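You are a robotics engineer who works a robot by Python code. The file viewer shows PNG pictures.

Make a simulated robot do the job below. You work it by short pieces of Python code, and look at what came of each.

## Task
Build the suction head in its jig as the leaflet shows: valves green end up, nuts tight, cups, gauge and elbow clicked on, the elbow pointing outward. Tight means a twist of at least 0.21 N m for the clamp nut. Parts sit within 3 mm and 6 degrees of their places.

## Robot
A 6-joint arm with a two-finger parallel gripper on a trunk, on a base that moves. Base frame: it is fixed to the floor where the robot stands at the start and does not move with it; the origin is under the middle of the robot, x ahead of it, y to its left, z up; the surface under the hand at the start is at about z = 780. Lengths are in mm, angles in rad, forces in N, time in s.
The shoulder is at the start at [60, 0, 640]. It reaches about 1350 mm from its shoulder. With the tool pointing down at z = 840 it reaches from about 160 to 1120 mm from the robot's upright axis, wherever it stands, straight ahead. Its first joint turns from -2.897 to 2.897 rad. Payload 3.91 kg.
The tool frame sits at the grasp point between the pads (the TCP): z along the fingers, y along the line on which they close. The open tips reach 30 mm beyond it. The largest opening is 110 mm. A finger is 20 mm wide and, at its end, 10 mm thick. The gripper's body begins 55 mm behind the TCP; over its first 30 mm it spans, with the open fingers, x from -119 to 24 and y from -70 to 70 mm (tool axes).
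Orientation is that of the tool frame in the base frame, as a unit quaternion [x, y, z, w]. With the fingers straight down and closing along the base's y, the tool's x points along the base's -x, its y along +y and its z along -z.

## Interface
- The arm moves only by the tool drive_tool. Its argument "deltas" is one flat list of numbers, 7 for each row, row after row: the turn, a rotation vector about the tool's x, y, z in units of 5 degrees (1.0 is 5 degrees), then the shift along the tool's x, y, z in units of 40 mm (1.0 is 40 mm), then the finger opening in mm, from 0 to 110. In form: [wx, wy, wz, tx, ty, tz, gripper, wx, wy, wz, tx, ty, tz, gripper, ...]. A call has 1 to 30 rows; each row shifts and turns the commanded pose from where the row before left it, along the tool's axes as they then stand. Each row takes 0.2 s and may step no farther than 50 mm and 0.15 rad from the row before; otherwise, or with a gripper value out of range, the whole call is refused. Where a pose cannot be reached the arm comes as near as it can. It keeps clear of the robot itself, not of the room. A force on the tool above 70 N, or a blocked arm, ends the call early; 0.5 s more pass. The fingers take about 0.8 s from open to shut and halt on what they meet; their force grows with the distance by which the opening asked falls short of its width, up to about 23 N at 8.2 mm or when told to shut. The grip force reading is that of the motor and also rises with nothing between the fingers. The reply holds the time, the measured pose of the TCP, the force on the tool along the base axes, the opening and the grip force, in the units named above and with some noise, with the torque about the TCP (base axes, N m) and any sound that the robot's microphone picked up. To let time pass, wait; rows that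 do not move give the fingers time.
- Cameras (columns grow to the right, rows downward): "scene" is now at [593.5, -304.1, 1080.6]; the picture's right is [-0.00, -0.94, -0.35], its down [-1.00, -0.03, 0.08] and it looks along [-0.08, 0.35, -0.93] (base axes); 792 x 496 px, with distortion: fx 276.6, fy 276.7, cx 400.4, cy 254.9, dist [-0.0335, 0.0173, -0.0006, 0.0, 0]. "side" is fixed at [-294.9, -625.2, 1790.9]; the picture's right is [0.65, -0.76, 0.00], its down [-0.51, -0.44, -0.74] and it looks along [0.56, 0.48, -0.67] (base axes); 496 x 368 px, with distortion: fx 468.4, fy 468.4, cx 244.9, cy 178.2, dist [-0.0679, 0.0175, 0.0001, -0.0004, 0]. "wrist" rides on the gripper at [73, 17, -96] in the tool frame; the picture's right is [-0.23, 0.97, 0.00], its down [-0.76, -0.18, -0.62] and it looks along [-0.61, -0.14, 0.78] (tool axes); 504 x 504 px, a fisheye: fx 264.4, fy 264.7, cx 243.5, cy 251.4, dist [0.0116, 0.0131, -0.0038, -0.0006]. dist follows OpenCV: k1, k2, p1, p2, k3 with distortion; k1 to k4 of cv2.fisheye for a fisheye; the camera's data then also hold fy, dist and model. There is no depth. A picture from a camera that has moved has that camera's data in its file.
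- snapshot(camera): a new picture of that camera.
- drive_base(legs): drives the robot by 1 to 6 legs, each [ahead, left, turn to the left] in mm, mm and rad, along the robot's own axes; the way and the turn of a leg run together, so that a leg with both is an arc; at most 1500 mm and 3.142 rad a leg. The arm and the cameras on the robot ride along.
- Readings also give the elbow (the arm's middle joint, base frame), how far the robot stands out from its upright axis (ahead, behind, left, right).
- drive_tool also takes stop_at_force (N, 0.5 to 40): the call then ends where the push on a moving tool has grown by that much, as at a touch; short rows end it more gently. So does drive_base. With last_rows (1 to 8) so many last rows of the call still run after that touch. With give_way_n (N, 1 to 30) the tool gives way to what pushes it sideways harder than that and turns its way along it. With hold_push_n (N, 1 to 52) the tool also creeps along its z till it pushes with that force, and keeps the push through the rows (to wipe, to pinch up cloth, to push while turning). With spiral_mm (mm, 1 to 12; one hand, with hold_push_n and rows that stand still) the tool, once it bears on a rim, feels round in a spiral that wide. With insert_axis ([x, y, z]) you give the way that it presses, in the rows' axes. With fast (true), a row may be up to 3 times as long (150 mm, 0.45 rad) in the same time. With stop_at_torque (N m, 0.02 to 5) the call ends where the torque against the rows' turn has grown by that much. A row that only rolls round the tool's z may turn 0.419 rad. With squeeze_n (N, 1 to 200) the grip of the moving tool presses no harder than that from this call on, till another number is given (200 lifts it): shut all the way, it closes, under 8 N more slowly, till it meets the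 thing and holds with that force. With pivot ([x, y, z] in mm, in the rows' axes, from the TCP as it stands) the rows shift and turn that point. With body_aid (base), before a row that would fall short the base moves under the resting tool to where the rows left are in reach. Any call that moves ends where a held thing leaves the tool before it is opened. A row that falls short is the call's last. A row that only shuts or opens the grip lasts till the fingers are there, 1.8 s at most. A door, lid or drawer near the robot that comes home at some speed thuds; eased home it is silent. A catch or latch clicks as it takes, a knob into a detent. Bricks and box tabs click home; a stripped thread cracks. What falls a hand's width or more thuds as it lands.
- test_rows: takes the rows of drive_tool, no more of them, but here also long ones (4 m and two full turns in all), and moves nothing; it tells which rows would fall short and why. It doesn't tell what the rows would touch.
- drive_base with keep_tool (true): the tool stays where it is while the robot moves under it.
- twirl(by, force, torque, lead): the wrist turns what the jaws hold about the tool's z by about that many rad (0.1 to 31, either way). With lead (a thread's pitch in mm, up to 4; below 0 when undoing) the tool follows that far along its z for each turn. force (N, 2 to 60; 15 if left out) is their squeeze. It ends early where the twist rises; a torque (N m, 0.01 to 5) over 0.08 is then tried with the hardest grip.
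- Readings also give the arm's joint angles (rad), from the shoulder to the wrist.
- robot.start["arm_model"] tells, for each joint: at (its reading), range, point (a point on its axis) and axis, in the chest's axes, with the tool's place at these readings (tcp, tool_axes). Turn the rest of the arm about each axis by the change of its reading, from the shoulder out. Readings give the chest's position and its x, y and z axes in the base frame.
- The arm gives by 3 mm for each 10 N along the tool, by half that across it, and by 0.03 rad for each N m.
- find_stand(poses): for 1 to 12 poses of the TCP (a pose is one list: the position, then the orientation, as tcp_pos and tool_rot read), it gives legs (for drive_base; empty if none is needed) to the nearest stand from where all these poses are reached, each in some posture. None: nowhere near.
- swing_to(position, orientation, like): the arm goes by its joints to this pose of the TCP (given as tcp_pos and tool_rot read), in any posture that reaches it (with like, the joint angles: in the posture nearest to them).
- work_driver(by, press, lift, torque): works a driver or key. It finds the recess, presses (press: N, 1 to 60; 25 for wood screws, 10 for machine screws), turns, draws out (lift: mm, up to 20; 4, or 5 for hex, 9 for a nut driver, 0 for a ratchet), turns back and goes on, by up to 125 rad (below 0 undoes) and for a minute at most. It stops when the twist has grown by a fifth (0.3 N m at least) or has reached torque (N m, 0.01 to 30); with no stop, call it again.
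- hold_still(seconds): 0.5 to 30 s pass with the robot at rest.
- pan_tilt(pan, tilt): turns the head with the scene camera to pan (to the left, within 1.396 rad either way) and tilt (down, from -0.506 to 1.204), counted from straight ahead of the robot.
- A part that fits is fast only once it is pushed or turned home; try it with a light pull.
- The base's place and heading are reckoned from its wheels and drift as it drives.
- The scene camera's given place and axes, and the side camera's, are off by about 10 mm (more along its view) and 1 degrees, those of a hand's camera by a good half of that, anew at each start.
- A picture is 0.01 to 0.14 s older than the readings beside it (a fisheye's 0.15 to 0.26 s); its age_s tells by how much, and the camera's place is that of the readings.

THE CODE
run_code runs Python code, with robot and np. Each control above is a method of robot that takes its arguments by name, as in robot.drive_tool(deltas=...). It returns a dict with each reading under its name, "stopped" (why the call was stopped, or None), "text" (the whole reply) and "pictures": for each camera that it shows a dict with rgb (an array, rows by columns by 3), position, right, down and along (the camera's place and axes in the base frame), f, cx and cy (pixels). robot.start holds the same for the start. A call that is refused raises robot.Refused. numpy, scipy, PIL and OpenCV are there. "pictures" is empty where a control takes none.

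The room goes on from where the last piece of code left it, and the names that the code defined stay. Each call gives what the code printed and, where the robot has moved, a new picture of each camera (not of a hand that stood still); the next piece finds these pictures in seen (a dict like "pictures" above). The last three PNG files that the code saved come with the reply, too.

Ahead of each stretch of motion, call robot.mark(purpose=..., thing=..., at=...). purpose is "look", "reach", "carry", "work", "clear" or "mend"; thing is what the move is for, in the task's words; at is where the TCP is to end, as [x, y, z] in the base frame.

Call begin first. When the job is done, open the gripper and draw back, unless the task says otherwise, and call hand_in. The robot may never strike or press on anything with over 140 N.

Request:
begin()

```text
The code runs in /workdir/runs/start0.
time_s: 0.0
tcp_pos: [491.6, -342.8, 1050.8]
tool_rot: [0.0, 1.0, 0.001, 0.0]
force: [0.5, 0.2, 0.5]
torque: [0.0, 0.0, 0.0]
finger_gap: 110.1
finger_force: 0.0
joint angles: [0.67, -0.079, 0.0, 1.693, 0.0, 1.527, -0.67]
elbow: [60.0, -2.1, 1235.3]
robot x, y, heading: [3.4, 0.6, -0.0]
stands out: [615.0, 305.0, 305.0, 412.0]
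chest position: [61.1, -0.5, 640.3]
chest axes: [[1.0, 0.0, -0.0023], [0.0, 1.0, 0.0011], [0.0023, -0.0011, 1.0]]
head pan, tilt: [0.36, 0.08]
at 0 s; pictures: scene, wrist, side
```

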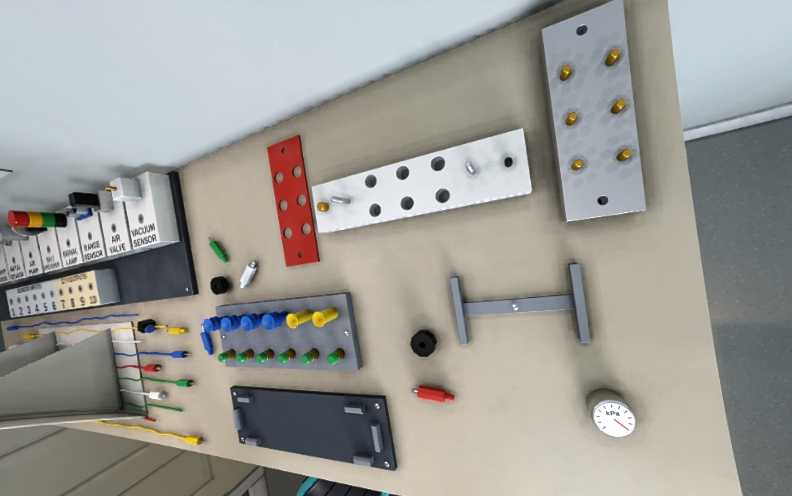

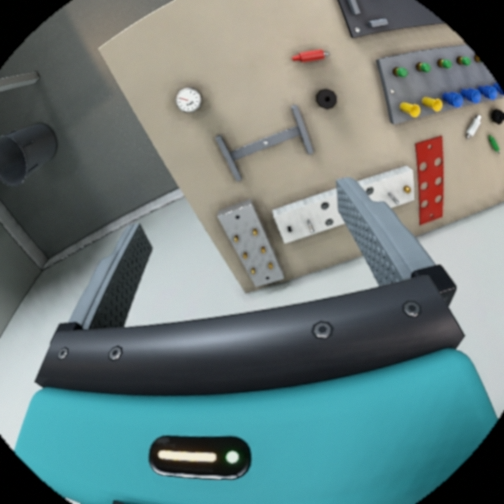

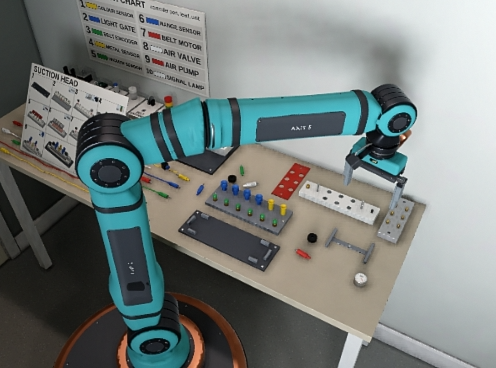

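```python
import numpy as np, cv2, os
from PIL import Image
print(os.getcwd(), os.listdir('.'))
print({k:(v if k!='pictures' else None) for k,v in robot.start.items()})
for k,p in robot.start['pictures'].items():
    print(k,{a:(b if a!='rgb' else b.shape) for a,b in p.items()})
def up(p,box=None,s=3,name='a.png'):
    im=p['rgb'] if isinstance(p,dict) else p
    if box is not None:
        x0,y0,x1,y1=box; im=im[y0:y1,x0:x1]
    im=cv2.resize(im,None,fx=s,fy=s,interpolation=cv2.INTER_CUBIC)
    Image.fromarray(im).save(name)
P0=robot.start['pictures']
up(P0['side'],(0,40,170,200),7,'a.png')
up(P0['scene'],None,2,'b.png')
up(P0['side'],(160,130,440,310),5,'c.png')
print([m for m in dir(robot) if not m.startswith('_')])
```

```text
/workdir/runs/start0 ['now.json', '.link', '.new', '.mark', '.shown', 'printed.txt', 'pics']
{'stopped': None, 'text': 'time_s: 0.0\ntcp_pos: [491.6, -342.8, 1050.8]\ntool_rot: [0.0, 1.0, 0.001, 0.0]\nforce: [0.5, 0.2, 0.5]\ntorque: [0.0, 0.0, 0.0]\nfinger_gap: 110.1\nfinger_force: 0.0\njoint angles: [0.67, -0.079, 0.0, 1.693, 0.0, 1.527, -0.67]\nelbow: [60.0, -2.1, 1235.3]\nrobot x, y, heading: [3.4, 0.6, -0.0]\nstands out: [615.0, 305.0, 305.0, 412.0]\nchest position: [61.1, -0.5, 640.3]\nchest axes: [[1.0, 0.0, -0.0023], [0.0, 1.0, 0.0011], [0.0023, -0.0011, 1.0]]\nhead pan, tilt: [0.36, 0.08]', 'time_s': 0.0, 'tcp_pos': [491.6, -342.8, 1050.8], 'tool_rot': [0.0, 1.0, 0.001, 0.0], 'force': [0.5, 0.2, 0.5], 'torque': [0.0, 0.0, 0.0], 'finger_gap': 110.1, 'finger_force': 0.0, 'joint angles': [0.67, -0.079, 0.0, 1.693, 0.0, 1.527, -0.67], 'elbow': [60.0, -2.1, 1235.3], 'robot x, y, heading': [3.4, 0.6, -0.0], 'stands out': [615.0, 305.0, 305.0, 412.0], 'chest position': [61.1, -0.5, 640.3], 'chest axes': [[1.0, 0.0, -0.0023], [0.0, 1.0, 0.0011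], [0.0023, -0.0011, 1.0]], 'head pan, tilt': [0.36, 0.08], 'pictures': None, 'arm_model': {'at': [0.67056, -0.07906, 0.0, 1.69227, 0.0007, 1.52716, -0.67056], 'range': [[-2.86234, 2.86234], [-1.46608, 2.05949], [0.0, 0.0], [0.03491, 2.56563], [-2.86234, 2.86234], [-2.00713, 2.00713], [-3.00197, 3.00197]], 'point': [[-1.1, 0.5, -149.3], [-1.5, 0.7, 0.7], [-12.9, 9.6, 177.9], [-3.4, 1.7, 595.3], [135.2, -108.2, 634.5], [426.5, -339.2, 619.6], [426.7, -339.3, 549.6]], 'axis': [[0.0023, -0.0011, -1.0], [0.6214, 0.7835, 0.0006], [0.0, 0.0, 0.0], [0.6214, 0.7835, 0.0006], [0.7829, -0.6209, -0.04], [0.6214, 0.7835, 0.0013], [0.0036, -0.0012, -1.0]], 'slides': [False, False, False, False, False, False, False], 'tcp': [427.2, -339.4, 414.6], 'tool_axes': [[-1.0, 0.0, -0.0036], [0.0, 1.0, -0.0012], [0.0036, -0.0012, -1.0]]}}
scene {'position': array([ 593.5, -304.1, 1080.6]), 'right': array([-4.000e-04, -9.355e-01, -3.533e-01]), 'down': array([-0.9967, -0.0283,  0.0759]), 'along': array([-0.081 ,  0.3521, -0.9324]), 'f': 276.6, 'cx': 400.4, 'cy': 254.9, 'fy': 276.7, 'dist': array([-0.0335,  0.0173, -0.0006,  0.    ,  0.    ]), 'model': 'radial', 'age_s': 0.049, 'rgb': (496, 792, 3)}
wrist {'position': array([ 419.5, -325.2, 1147. ]), 'right': array([2.273e-01, 9.738e-01, 7.000e-04]), 'down': array([ 0.7621, -0.1784,  0.6225]), 'along': array([ 0.6062, -0.141 , -0.7827]), 'f': 264.4, 'cx': 243.5, 'cy': 251.4, 'fy': 264.7, 'dist': array([ 0.0116,  0.0131, -0.0038, -0.0006]), 'model': 'fisheye', 'age_s': 0.165, 'rgb': (504, 504, 3)}
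side {'position': array([-294.9, -625.2, 1790.9]), 'right': array([ 0.6505, -0.7595,  0.    ]), 'down': array([-0.5125, -0.4389, -0.738 ]), 'along': array([ 0.5605,  0.4801, -0.6748]), 'f': 468.4, 'cx': 244.9, 'cy': 178.2, 'fy': 468.4, 'dist': array([-0.0679,  0.0175,  0.0001, -0.0004,  0.    ]), 'model': 'radial', 'age_s': 0.033, 'rgb': (368, 496, 3)}
['Refused', 'start']
at 0 s; pictures: a.png, b.png, c.png
```

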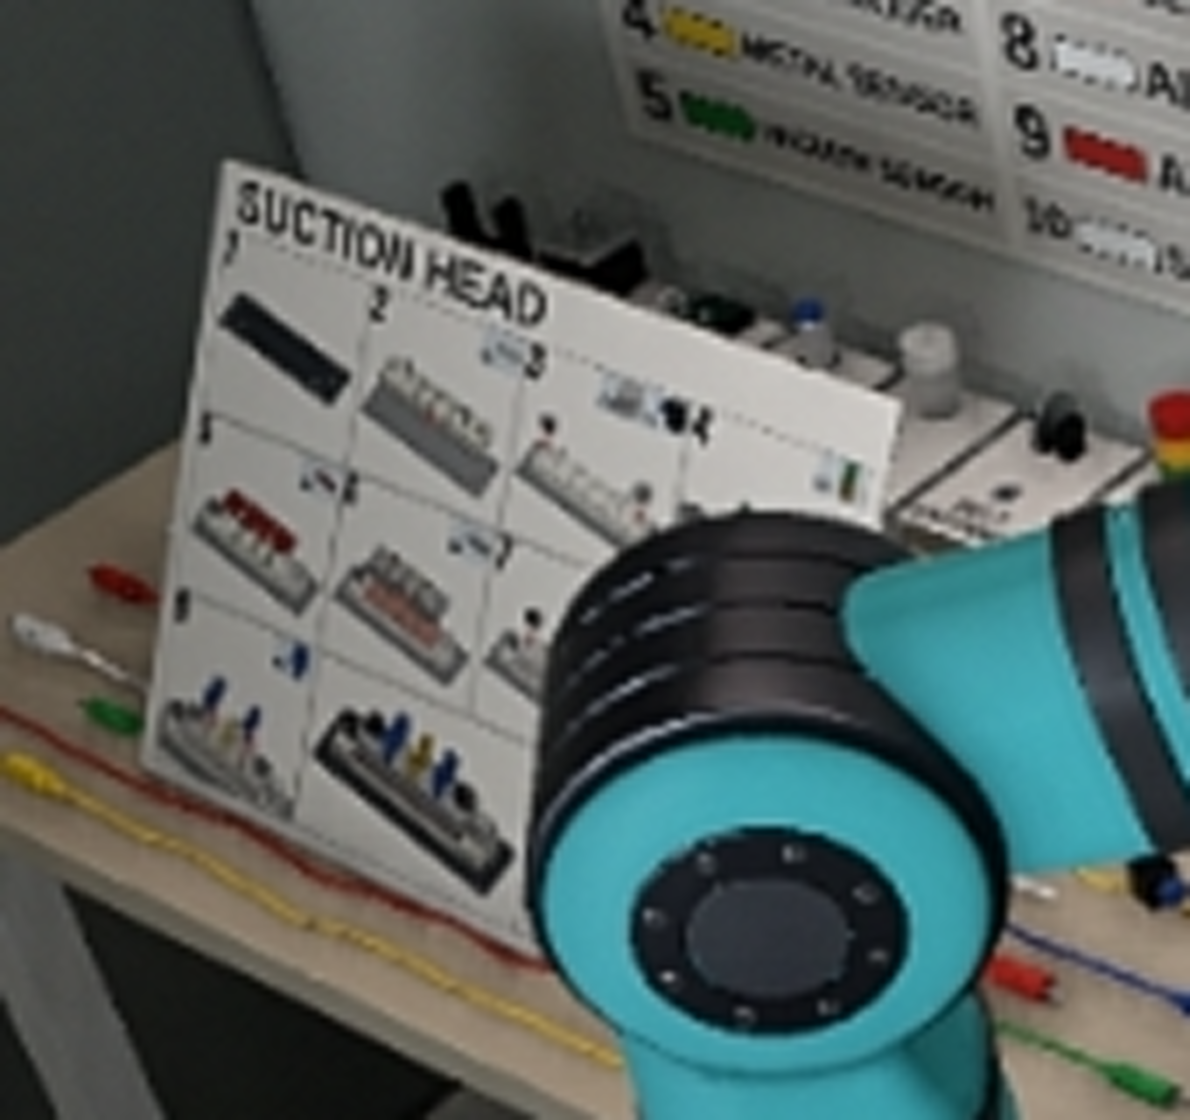

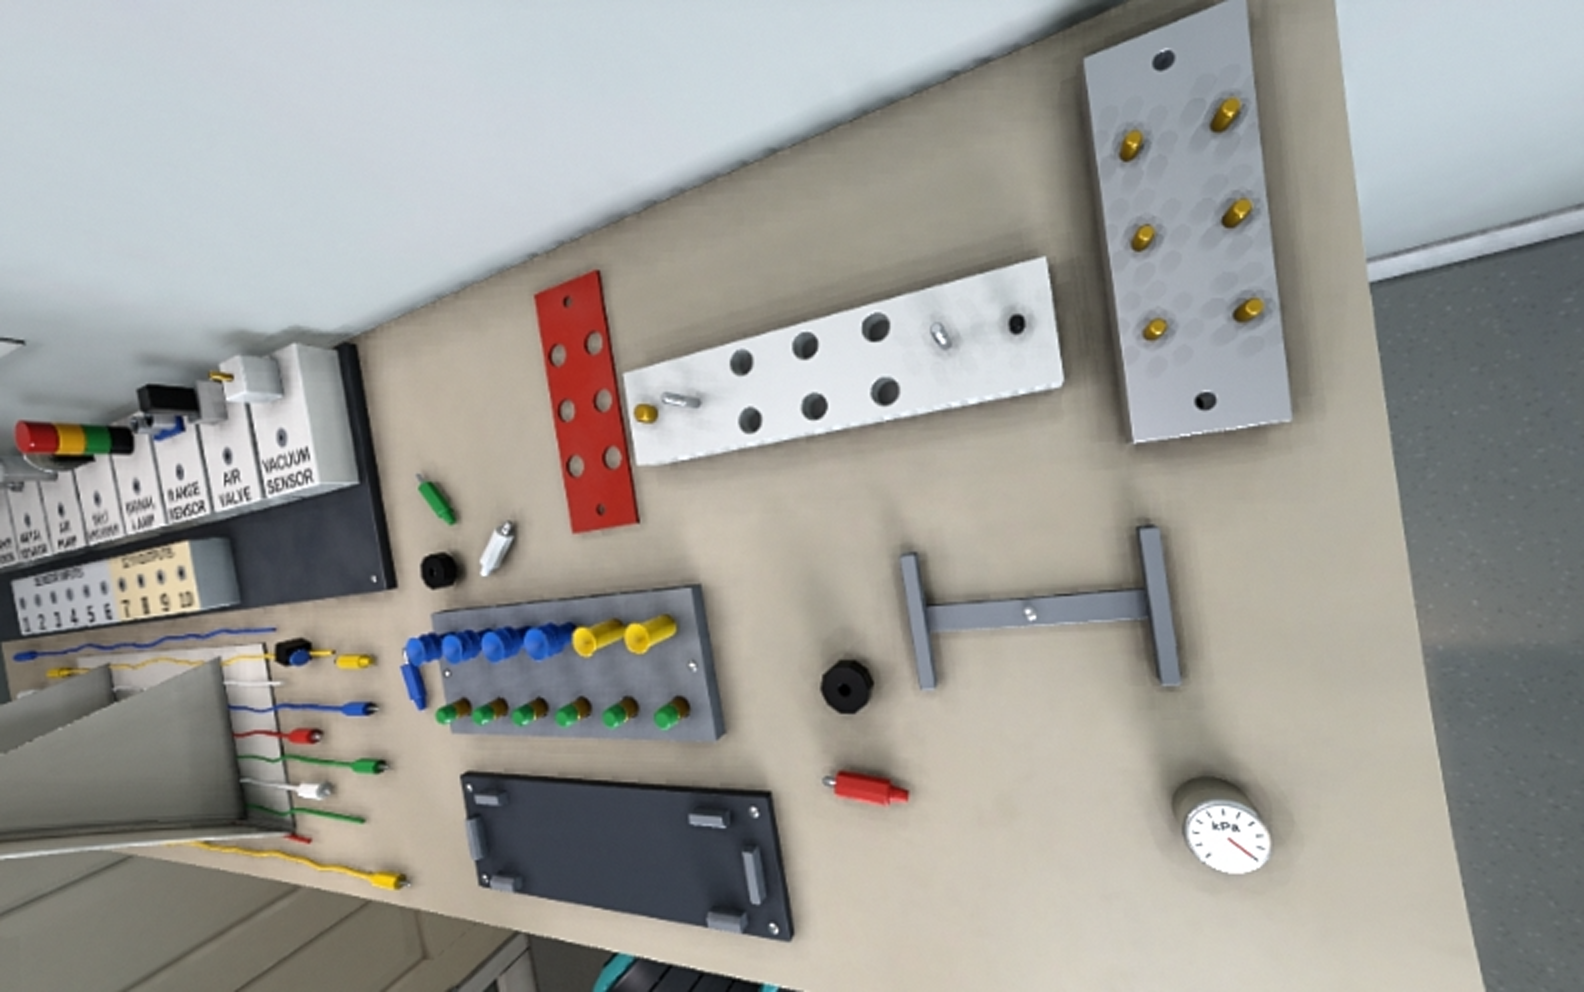

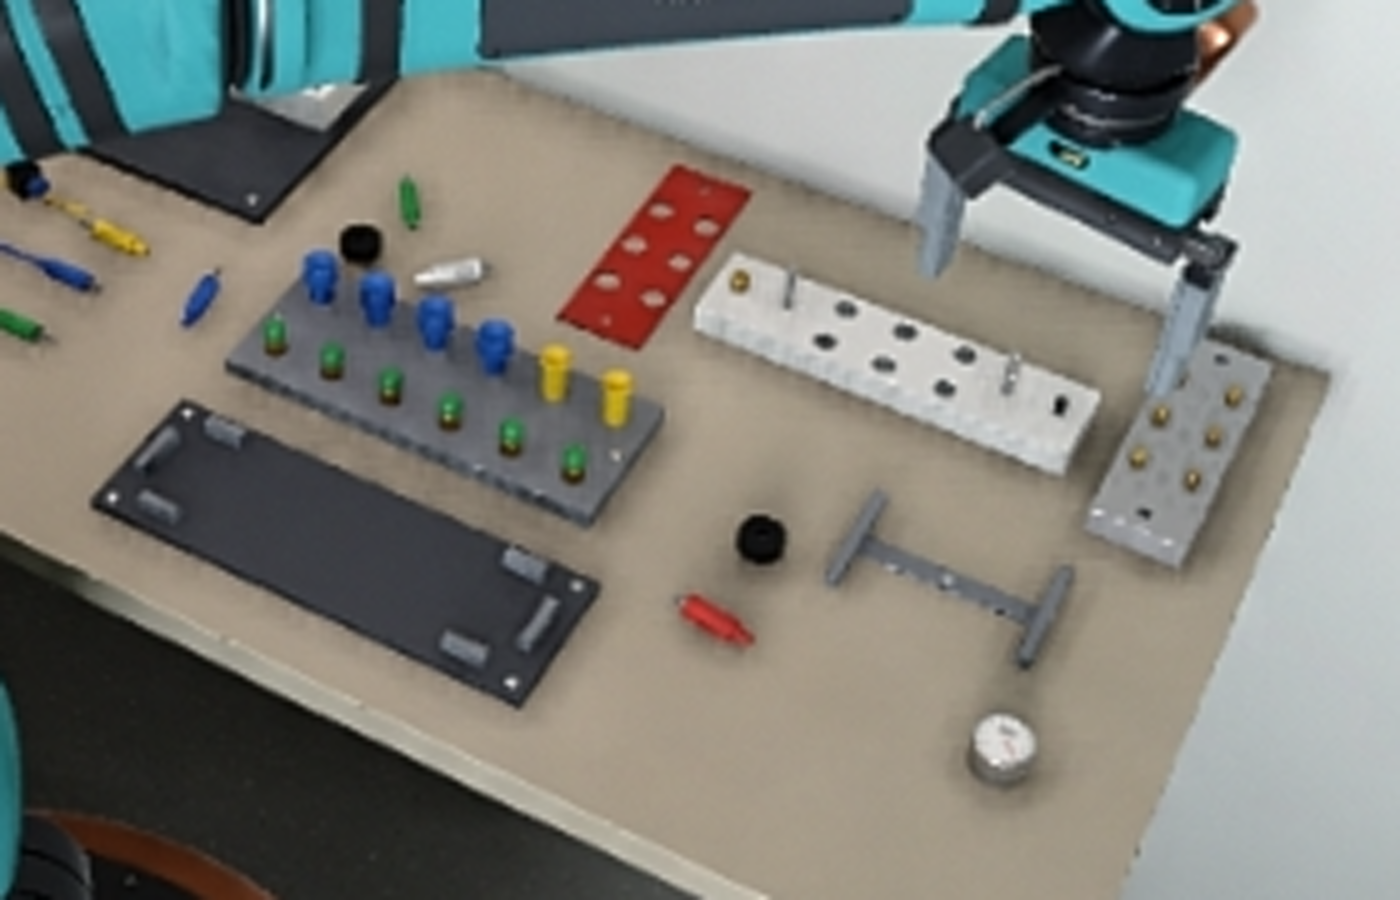

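```python
src = r'''
import numpy as np, cv2
from PIL import Image
from scipy.spatial.transform import Rotation as Rot
def camR(p): 
    R=np.array([p['right'],p['down'],p['along']],float).T
    u,s,vt=np.linalg.svd(R); return u@vt
def proj(p,X):
    X=np.asarray(X,float); sh=X.shape[:-1]; X=X.reshape(-1,3)
    c=(X-p['position'])@camR(p)
    d=p['dist']
    if p['model']=='fisheye':
        r=np.hypot(c[:,0],c[:,1]); th=np.arctan2(r,c[:,2])
        td=th*(1+d[0]*th**2+d[1]*th**4+d[2]*th**6+d[3]*th**8)
        s=td/np.maximum(r,1e-9); x=c[:,0]*s; y=c[:,1]*s
    else:
        z=np.maximum(c[:,2],1e-3)
        a=c[:,0]/z; b=c[:,1]/z; r2=a*a+b*b
        k=1+d[0]*r2+d[1]*r2**2+d[4]*r2**3
        x=a*k+2*d[2]*a*b+d[3]*(r2+2*a*a); y=b*k+d[2]*(r2+2*b*b)+2*d[3]*a*b
    return np.stack([p['f']*x+p['cx'],p['fy']*y+p['cy']],-1).reshape(sh+(2,))
def ray(p,uv):
    uv=np.asarray(uv,float); sh=uv.shape[:-1]; uv=uv.reshape(-1,2)
    x=(uv[:,0]-p['cx'])/p['f']; y=(uv[:,1]-p['cy'])/p['fy']; d=p['dist']
    if p['model']=='fisheye':
        td=np.hypot(x,y); th=td.copy()
        for i in range(20): th=td/(1+d[0]*th**2+d[1]*th**4+d[2]*th**6+d[3]*th**8)
        s=np.sin(th)/np.maximum(td,1e-9); c=np.stack([x*s,y*s,np.cos(th)],-1)
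    else:
        a=x.copy(); b=y.copy()
        for i in range(30):
            r2=a*a+b*b; k=1+d[0]*r2+d[1]*r2**2+d[4]*r2**3
            a2=(x-2*d[2]*a*b-d[3]*(r2+2*a*a))/k; b=(y-d[2]*(r2+2*b*b)-2*d[3]*a*b)/k; a=a2
        c=np.stack([a,b,np.ones_like(a)],-1); c/=np.linalg.norm(c,axis=1)[:,None]
    return (c@camR(p).T).reshape(sh+(3,))
def onz(p,uv,z):
    r=ray(p,uv); t=(z-p['position'][2])/r[...,2]
    return p['position']+r*t[...,None]
def tri(obs):
    A=np.zeros((3,3)); b=np.zeros(3)
    for p,uv in obs:
        r=ray(p,uv); M=np.eye(3)-np.outer(r,r); A+=M; b+=M@p['position']
    X=np.linalg.solve(A,b)
    return X,[np.round(proj(p,X)-uv,1) for p,uv in obs]
def ortho(p,x0,x1,y0,y1,z,s=2,name=None,grid=50):
    # picture up = +x, right = -y
    xs=x1-np.arange(int((x1-x0)*s))/s; ys=y1-np.arange(int((y1-y0)*s))/s
    X,Y=np.meshgrid(xs,ys,indexing='ij')
    uv=proj(p,np.stack([X,Y,np.full_like(X,z)],-1)).astype(np.float32)
    im=cv2.remap(p['rgb'],uv[...,0],uv[...,1],cv2.INTER_CUBIC)
    if grid:
        ov=im.copy()
        for x in np.arange(np.ceil(x0/grid)*grid,x1,grid):
            r=int(round((x1-x)*s)); cv2.line(ov,(0,r),(im.shape[1],r),(0,255,255),1)
        for y in np.arange(np.ceil(y0/grid)*grid,y1,grid):
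            c=int(round((y1-y)*s)); cv2.line(ov,(c,0),(c,im.shape[0]),(0,255,255),1)
        im=cv2.addWeighted(im,0.7,ov,0.3,0)
        for x in np.arange(np.ceil(x0/grid)*grid,x1,grid):
            cv2.putText(im,'%d'%x,(2,int((x1-x)*s)-2),0,0.45,(255,0,255),1,cv2.LINE_AA)
        for y in np.arange(np.ceil(y0/grid)*grid,y1,grid):
            cv2.putText(im,'%d'%y,(int((y1-y)*s)+2,12),0,0.45,(255,0,255),1,cv2.LINE_AA)
    if name: Image.fromarray(im).save(name)
    return im
def up(p,box=None,s=3,name='a.png',pts=None,gam=1.0,tick=0):
    im=p['rgb'] if isinstance(p,dict) else p
    x0=y0=0
    if box is not None:
        x0,y0,x1,y1=[int(v) for v in box]; x0=max(x0,0); y0=max(y0,0); im=im[y0:y1,x0:x1]
    if gam!=1: im=(255*(im/255.)**gam).astype(np.uint8)
    im=cv2.resize(im,None,fx=s,fy=s,interpolation=cv2.INTER_CUBIC)
    if pts is not None:
        for u,v in np.asarray(pts).reshape(-1,2):
            cv2.circle(im,(int(((u-x0+.5)*s-.5)*16),int(((v-y0+.5)*s-.5)*16)),24,(255,0,255),-1,cv2.LINE_AA,4)
    if tick:
        for u in range(int(np.ceil(x0/tick)*tick),int(x0+im.shape[1]/s),tick):
            c=int((u-x0+.5)*s); cv2.line(im,(c,0),(c,8),(255,255,0),1); cv2.putText(im,str(u),(c+2,20),0,0.4,(255,255,0),1,cv2.LINE_AA)
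        for v in range(int(np.ceil(y0/tick)*tick),int(y0+im.shape[0]/s),tick):
            c=int((v-y0+.5)*s); cv2.line(im,(0,c),(8,c),(255,255,0),1); cv2.putText(im,str(v),(10,c+4),0,0.4,(255,255,0),1,cv2.LINE_AA)
    if name: Image.fromarray(im).save(name)
    return im
'''
open('h.py','w').write(src); exec(src)
np.set_printoptions(precision=2,suppress=True,linewidth=160)
ortho(P0['scene'],250,900,-550,350,780,1.7,'a.png')
ortho(P0['side'],200,900,-550,900,780,1.1,'b.png')
ortho(P0['wrist'],250,900,-550,350,780,1.7,'c.png')
print(onz(P0['side'],[[20,149],[75,175]],780))
print(os.listdir('pics'))
```

```text
[[149.24 788.08 780.  ]
 [197.38 523.44 780.  ]]
['001_scene.png', '000_scene.png', '000_wrist.json', '000_scene.json', '001_wrist.json', '001_side.png', '001_side.json', '001_wrist.png', '000_wrist.png', '000_side.json', '001_scene.json', '000_side.png']
at 0 s; pictures: a.png, b.png, c.png
```

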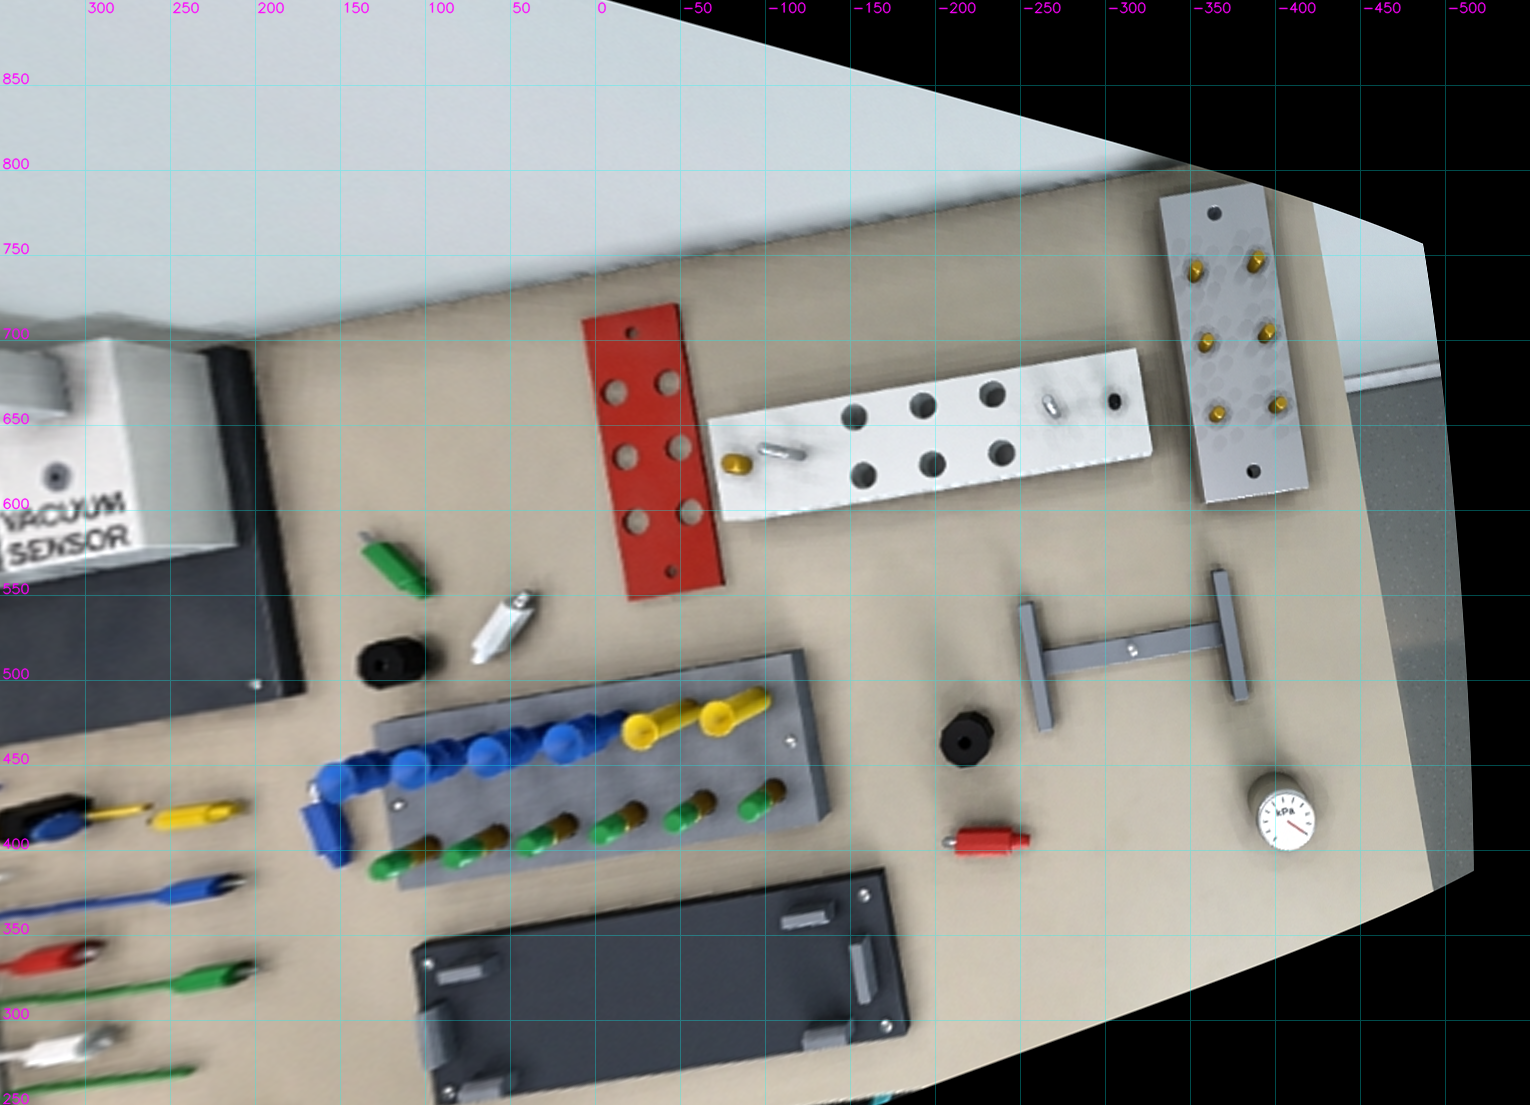

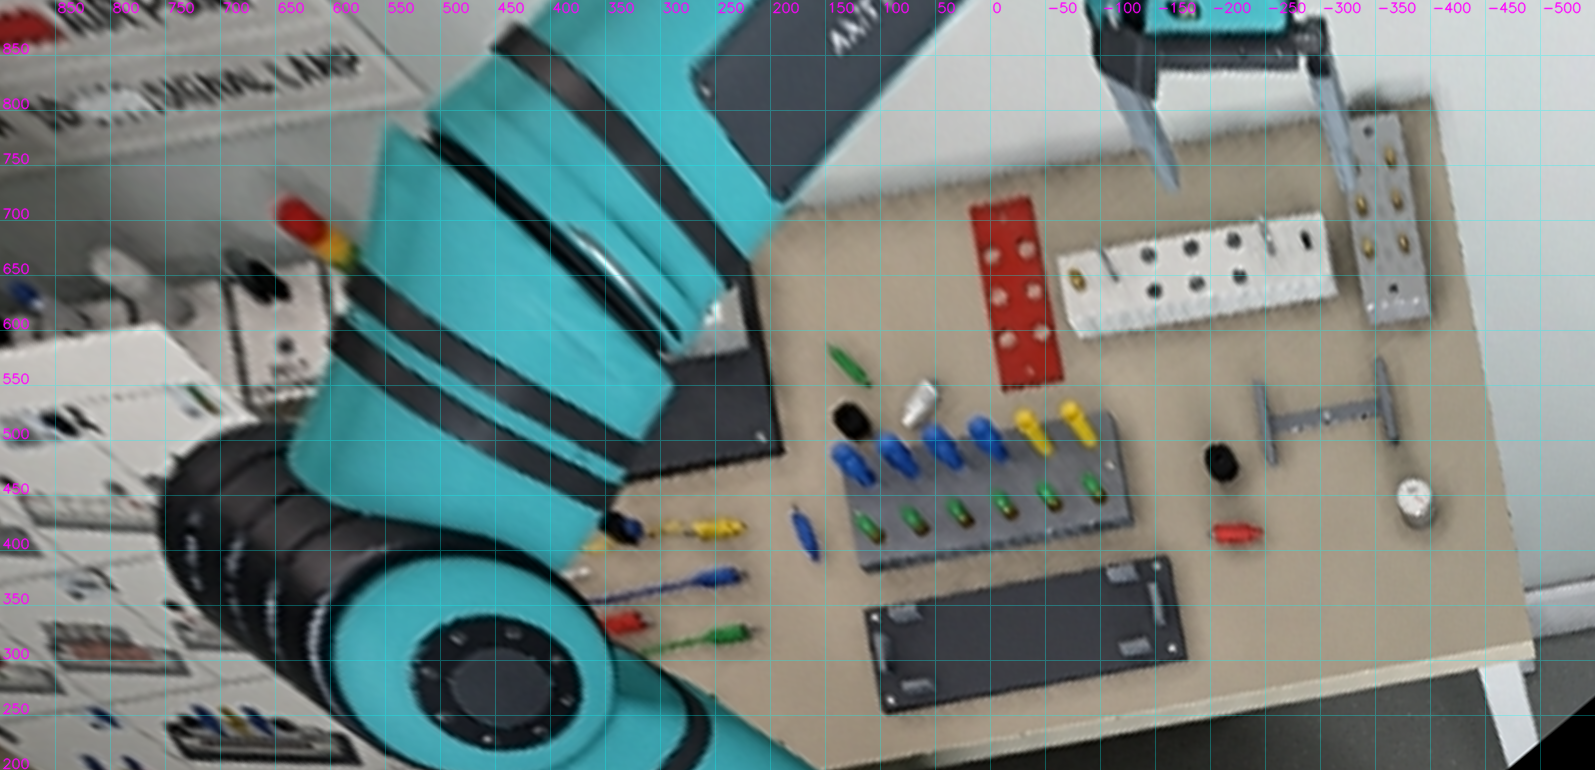

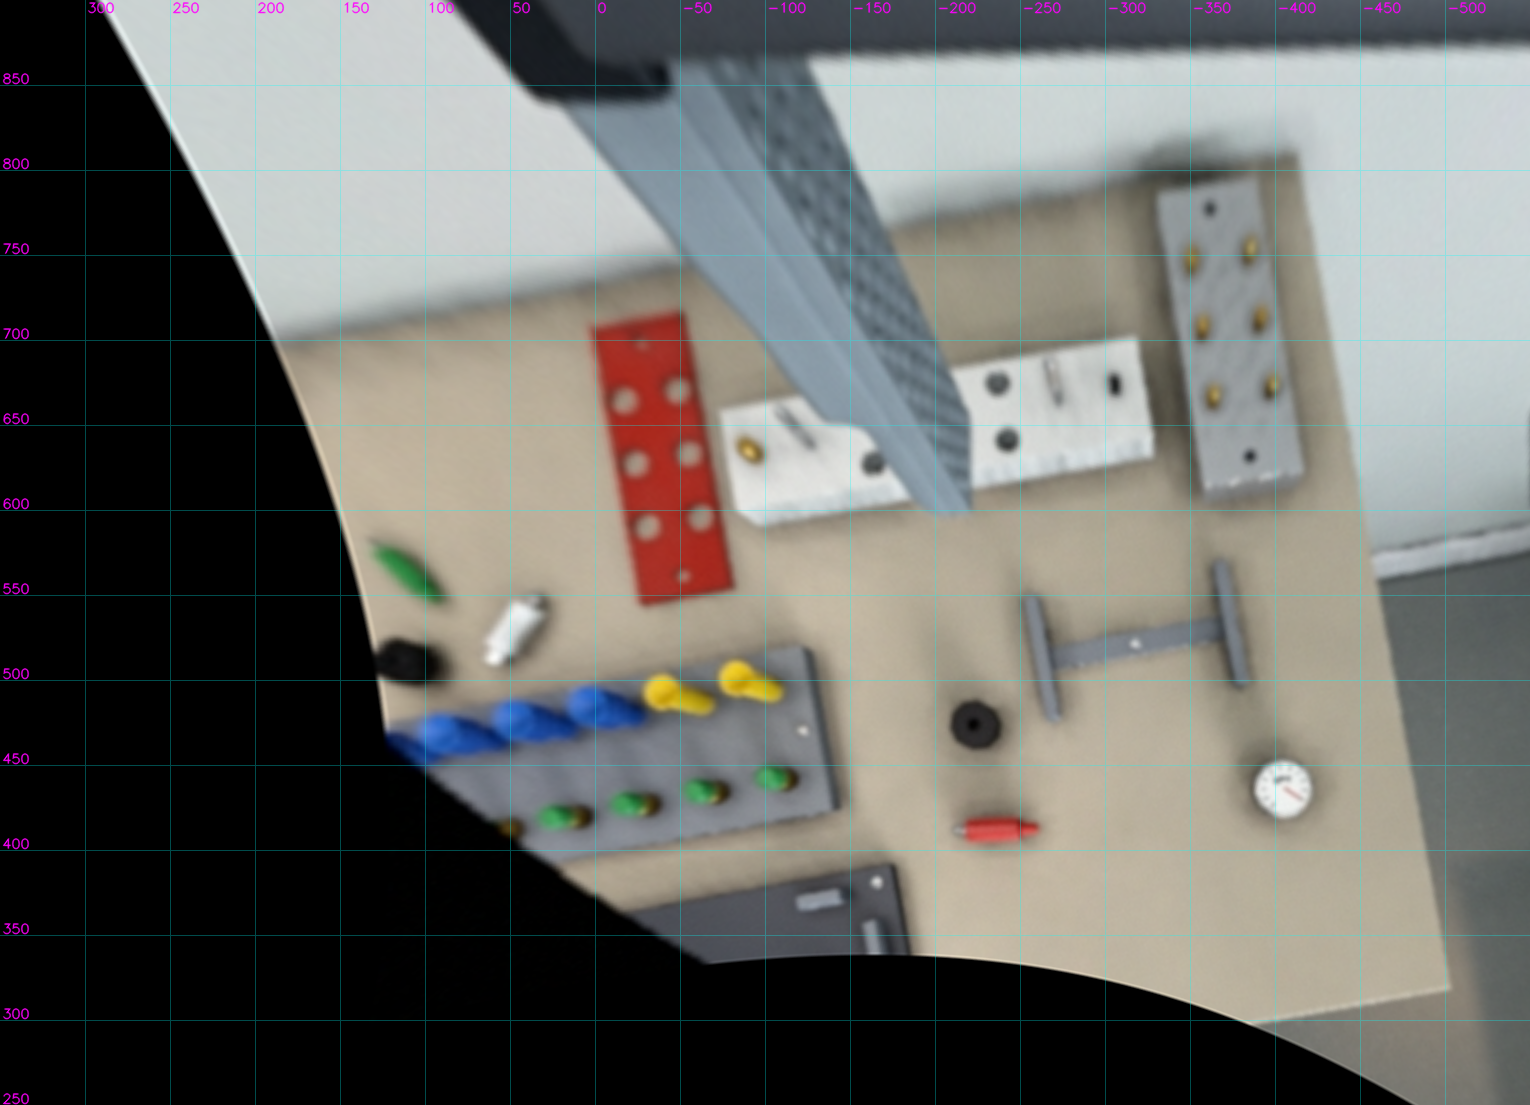

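```python
def avg(cam,n=4):
    ps=[robot.snapshot(camera=cam)['pictures'][cam] for i in range(n)]
    p=dict(ps[0]); p['rgb']=np.mean([q['rgb'].astype(float) for q in ps],0).round().astype(np.uint8)
    for k in ('position','right','down','along'): p[k]=np.mean([q[k] for q in ps],0)
    return p,ps
S0,ps=avg('scene',4); print([q['position'] for q in ps],[q['along'] for q in ps])
D0,_=avg('side',6); W0,_=avg('wrist',4)
up(D0,(0,40,170,200),7,'a.png',tick=10)
up(S0,(0,280,240,470),6,'b.png',tick=10)
up(D0,(320,70,440,220),7,'c.png',pts=proj(D0,[S0['position'],W0['position'],[491.6,-342.8,1050.8]]),tick=10)
r=robot.snapshot(camera='scene'); print(r.keys(), r['text'])
```

```text
[array([ 593.5, -304.1, 1080.6]), array([ 593.5, -304.1, 1080.6]), array([ 593.5, -304.1, 1080.6]), array([ 593.5, -304.1, 1080.6])] [array([-0.08,  0.35, -0.93]), array([-0.08,  0.35, -0.93]), array([-0.08,  0.35, -0.93]), array([-0.08,  0.35, -0.93])]
dict_keys(['stopped', 'text', 'taken', 'pictures']) taken
at 0 s; pictures: a.png, b.png, c.png
```

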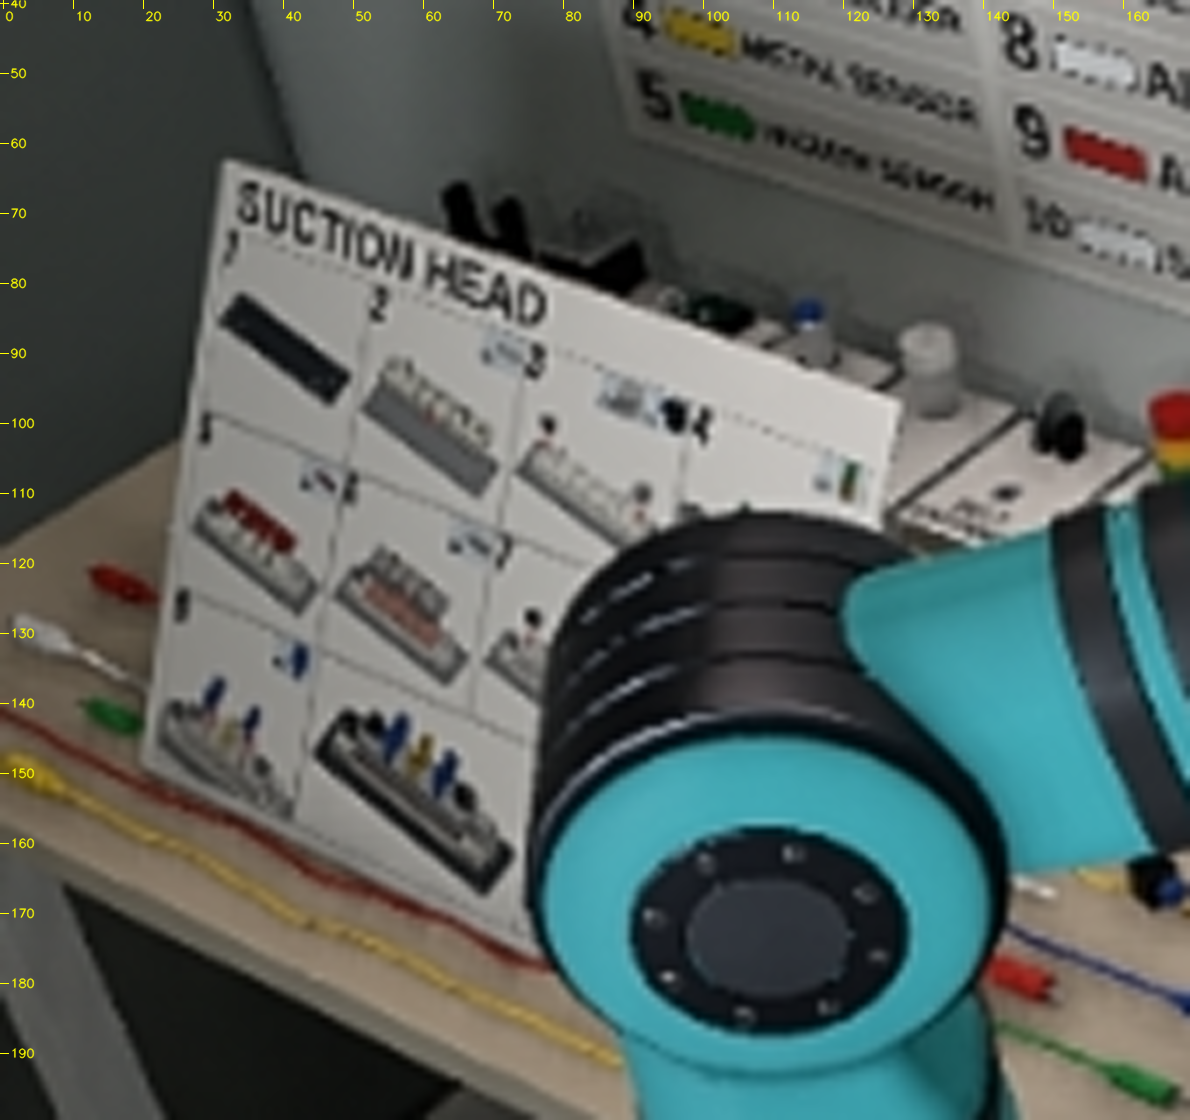

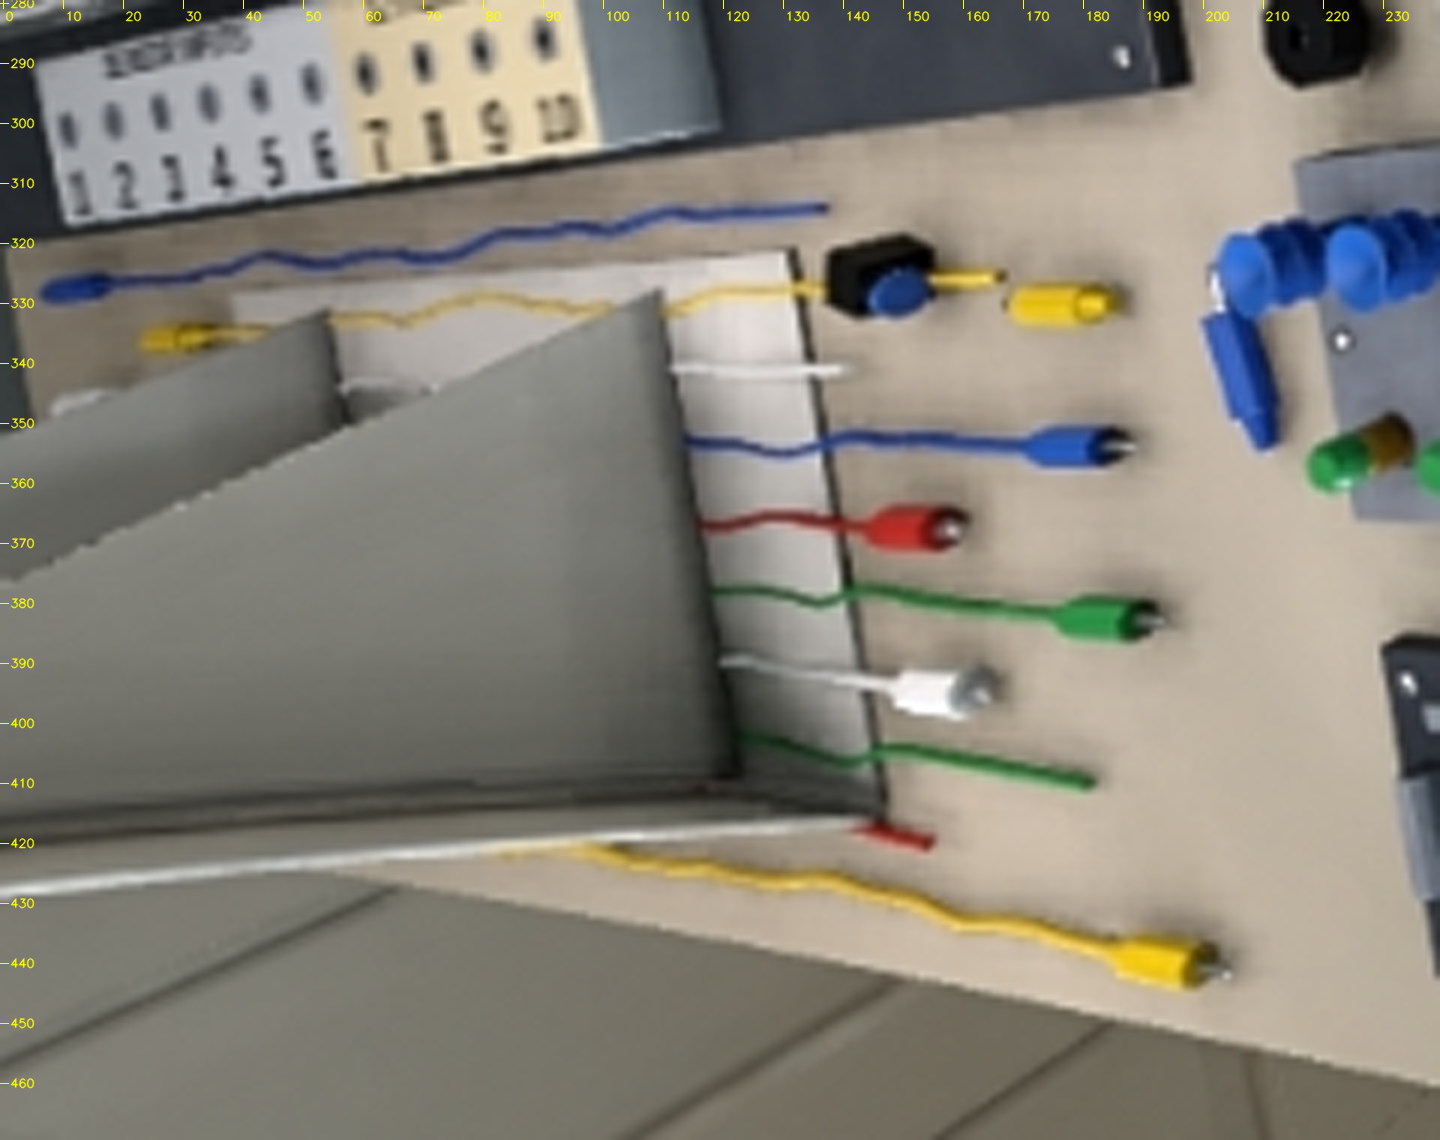

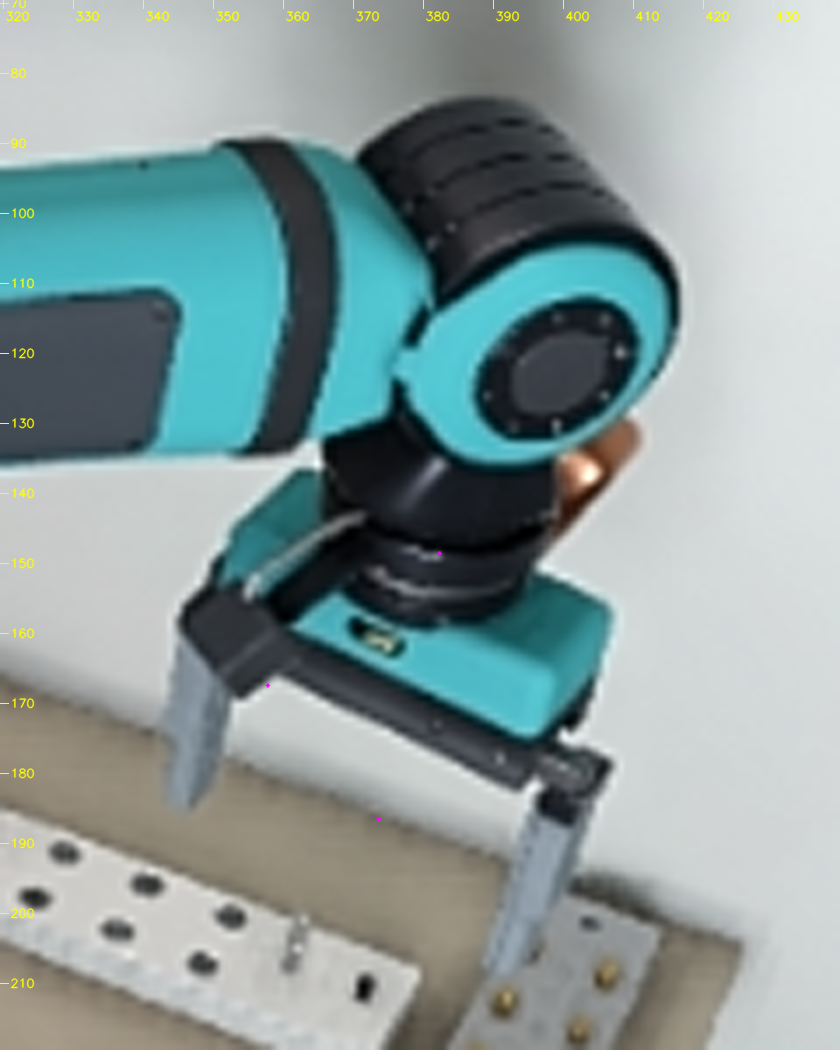

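```python
BR=onz(S0,[147,417],782); BL=onz(D0,[19.5,149],782); BK=onz(S0,[131,321],782)
print(BR,BL,BK)
e=(BL-BR); e/=np.linalg.norm(e); print(e,np.degrees(np.arctan2(-e[0],e[1])))
def onplane(p,uv,X0,n):
    r=ray(p,uv); t=((np.asarray(X0)-p['position'])@n)/(r@n); return p['position']+r*np.asarray(t)[...,None]
BRs=BR+np.array([0,15,0])
print(onplane(D0,[128.5,97],BRs,e), onplane(D0,[31.5,62.5],BL,e), onplane(S0,[0,428],BR,e))
src2=r'''
def Rq(q): return Rot.from_quat(q).as_matrix()
RD=np.diag([-1.,1,-1])
def Rz(a): return Rot.from_euler('z',a,degrees=True).as_matrix()
def down(yaw): return Rz(yaw)@RD
def yawof(R): return np.degrees(np.arctan2(-R[0,1],R[1,1]))
ST={}
LOG=[]
def note(r):
    if 'tcp_pos' in r:
        ST['p']=np.array(r['tcp_pos']); ST['R']=Rq(r['tool_rot']); ST['r']=r
        LOG.append({k:v for k,v in r.items() if k!='pictures'})
    return r
def rep(r):
    R=Rq(r['tool_rot'])
    print('t',r['time_s'],'p',r['tcp_pos'],'yaw %.2f'%yawof(R),'tz',np.round(R[:,2]*1000),'F',r['force'],'T',r['torque'],'gap',r['finger_gap'],r['finger_force'],'stop',r['stopped'])
    for k in r:
        if k not in ('stopped','text','time_s','tcp_pos','tool_rot','force','torque','finger_gap','finger_force','joint angles','elbow','robot x, y, heading','stands out','chest position','chest axes','head pan, tilt','pictures'): print('   ',k,':',r[k])
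def torows(p,R,poses):
    rows=[]
    for (p2,R2,g) in poses:
        w=Rot.from_matrix(R.T@R2).as_rotvec(); t=R.T@(p2-p)
        rows+=list(np.degrees(w)/5)+list(t/40)+[float(np.clip(g,0,110))]
        p,R=p2,R2
    return [float(v) for v in rows]
def path(p,R,g,wps,v=45,w=0.14,rad=40,ease=True):
    # wps: list of (pos,R,gap[,speed]); corners rounded, turn and opening on the way
    P=[np.array(p,float)]; Rs=[R]; G=[g]; V=[]
    for q in wps:
        P.append(np.array(q[0],float)); Rs.append(q[1] if q[1] is not None else Rs[-1]); G.append(q[2] if q[2] is not None else G[-1]); V.append(q[3] if len(q)>3 else v)
    n=len(V); L=[np.linalg.norm(P[i+1]-P[i]) for i in range(n)]
    RV=[Rot.from_matrix(Rs[i].T@Rs[i+1]).as_rotvec() for i in range(n)]
    T=[max(L[i]/V[i],np.linalg.norm(RV[i])/w,1e-3) for i in range(n)]
    C=np.concatenate([[0],np.cumsum(T)])
    def lin(t):
        i=int(np.clip(np.searchsorted(C,t,side='right')-1,0,n-1)); u=np.clip((t-C[i])/T[i],0,1)
        return P[i]+u*(P[i+1]-P[i]), Rs[i]@Rot.from_rotvec(RV[i]*u).as_matrix(), G[i]+u*(G[i+1]-G[i])
    def at(t):
        pp,RR,gg=lin(t)
        for i in range(1,n):
            a=min(rad/max(L[i-1],1e-6),0.5)*T[i-1]; b=min(rad/max(L[i],1e-6),0.5)*T[i]
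            if a>0 and b>0 and C[i]-a<t<C[i]+b:
                u=(t-C[i]+a)/(a+b) if False else ((t-C[i]+a)/a*0.5 if t<C[i] else 0.5+(t-C[i])/b*0.5)
                A=lin(C[i]-a)[0]; B=lin(C[i]+b)[0]
                pp=(1-u)**2*A+2*u*(1-u)*P[i]+u*u*B
        return pp,RR,gg
    tot=C[-1]
    if ease and tot>1.5:
        N=int(np.ceil(tot+1.0)); wt=np.ones(N); wt[0]=wt[-1]=0.5
    else:
        N=max(1,int(np.ceil(tot))); wt=np.ones(N)
    ts=np.cumsum(wt)/wt.sum()*tot
    return [at(t) for t in ts]
def drive(poses,show=True,**kw):
    r=None
    for i in range(0,len(poses),30):
        ch=poses[i:i+30]
        r=note(robot.drive_tool(deltas=torows(ST['cp'],ST['cR'],ch),**kw))
        ST['cp'],ST['cR'],ST['g']=ch[-1]
        if r['stopped'] or 'hold_push_n' in kw or 'give_way_n' in kw:
            ST['cp'],ST['cR']=ST['p'].copy(),ST['R'].copy()
        if r['stopped']: break
    if show: rep(r)
    return r
def plan(wps,**k): return path(ST['cp'],ST['cR'],ST['g'],wps,**k)
def test(poses):
    for i in range(0,len(poses),30):
        if i==0: d=torows(ST['cp'],ST['cR'],poses[:30])
        else: d=torows(ST['cp'],ST['cR'],poses[29::max(1,(len(poses)-30)//20+1)][:29]+[poses[-1]])
        print(len(poses),robot.test_rows(deltas=d)['text'])
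'''
open('h2.py','w').write(src2); exec(src2)
note(robot.start); ST['cp']=ST['p'].copy(); ST['cR']=ST['R'].copy(); ST['g']=110
```

```text
[232.67 340.93 782.  ] [147.21 786.65 782.  ] [422.35 369.   782.  ]
[-0.19  0.98  0.  ] 10.85482330544113
[ 361.72  380.68 1055.1 ] [ 298.07  815.58 1042.91] [317.7  357.24 928.19]
at 0 s; pictures: none, as the robot has not moved
```

```python
robot.mark(purpose="look",thing="leaflet",at=[-40,523,935])
r=note(robot.pan_tilt(pan=0.0,tilt=-0.5)); print(r['text'])
def intool(p,r=None):
    R=ST['R'] if r is None else Rq(r['tool_rot']); t=ST['p'] if r is None else np.array(r['tcp_pos'])
    return R.T@(p['position']-t), R.T@camR(p)
S1,_=avg('scene',3)
print(intool(S0,robot.start)); print(intool(S1))
Rl=Rz(11)@Rot.from_euler('y',-26,degrees=True).as_matrix()@RD
print(Rl[:,2])
ct,_=intool(S1); tl=np.array([87,547,1038])-Rl@ct; print(tl)
ps=plan([([400,50,1130],down(6),110),([150,340,1120],down(11),110),(tl,Rl,110)],rad=200)
test(ps)
```

```text
time_s: 1.4
tcp_pos: [491.7, -342.8, 1050.4]
tool_rot: [0.0, 1.0, 0.001, 0.0]
force: [-0.4, -0.6, 0.0]
torque: [0.02, 0.03, 0.0]
finger_gap: 110.1
finger_force: 0.0
joint angles: [0.67, -0.079, 0.0, 1.693, 0.0, 1.527, -0.67]
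elbow: [61.2, 1.9, 1235.9]
robot x, y, heading: [3.4, 0.6, -0.0]
stands out: [655.0, 305.0, 305.0, 412.0]
chest position: [61.1, -0.5, 640.3]
chest axes: [[1.0, 0.0, -0.0023], [0.0, 1.0, 0.0011], [0.0023, -0.0011, 1.0]]
head pan, tilt: [0.0, -0.499]
(array([-101.9 ,   38.76,  -29.72]), array([[ 0.  ,  1.  ,  0.08],
       [-0.94, -0.03,  0.35],
       [ 0.35, -0.08,  0.93]]))
(array([-157.8,    1. ,  -49.3]), array([[ 0.  ,  0.88, -0.48],
       [-1.  , -0.  , -0.  ],
       [-0.  ,  0.48,  0.88]]))
[ 0.43  0.08 -0.9 ]
[-30.82 523.08 924.52]
26 every row is in reach
at 1 s; pictures: scene, wrist, side
```

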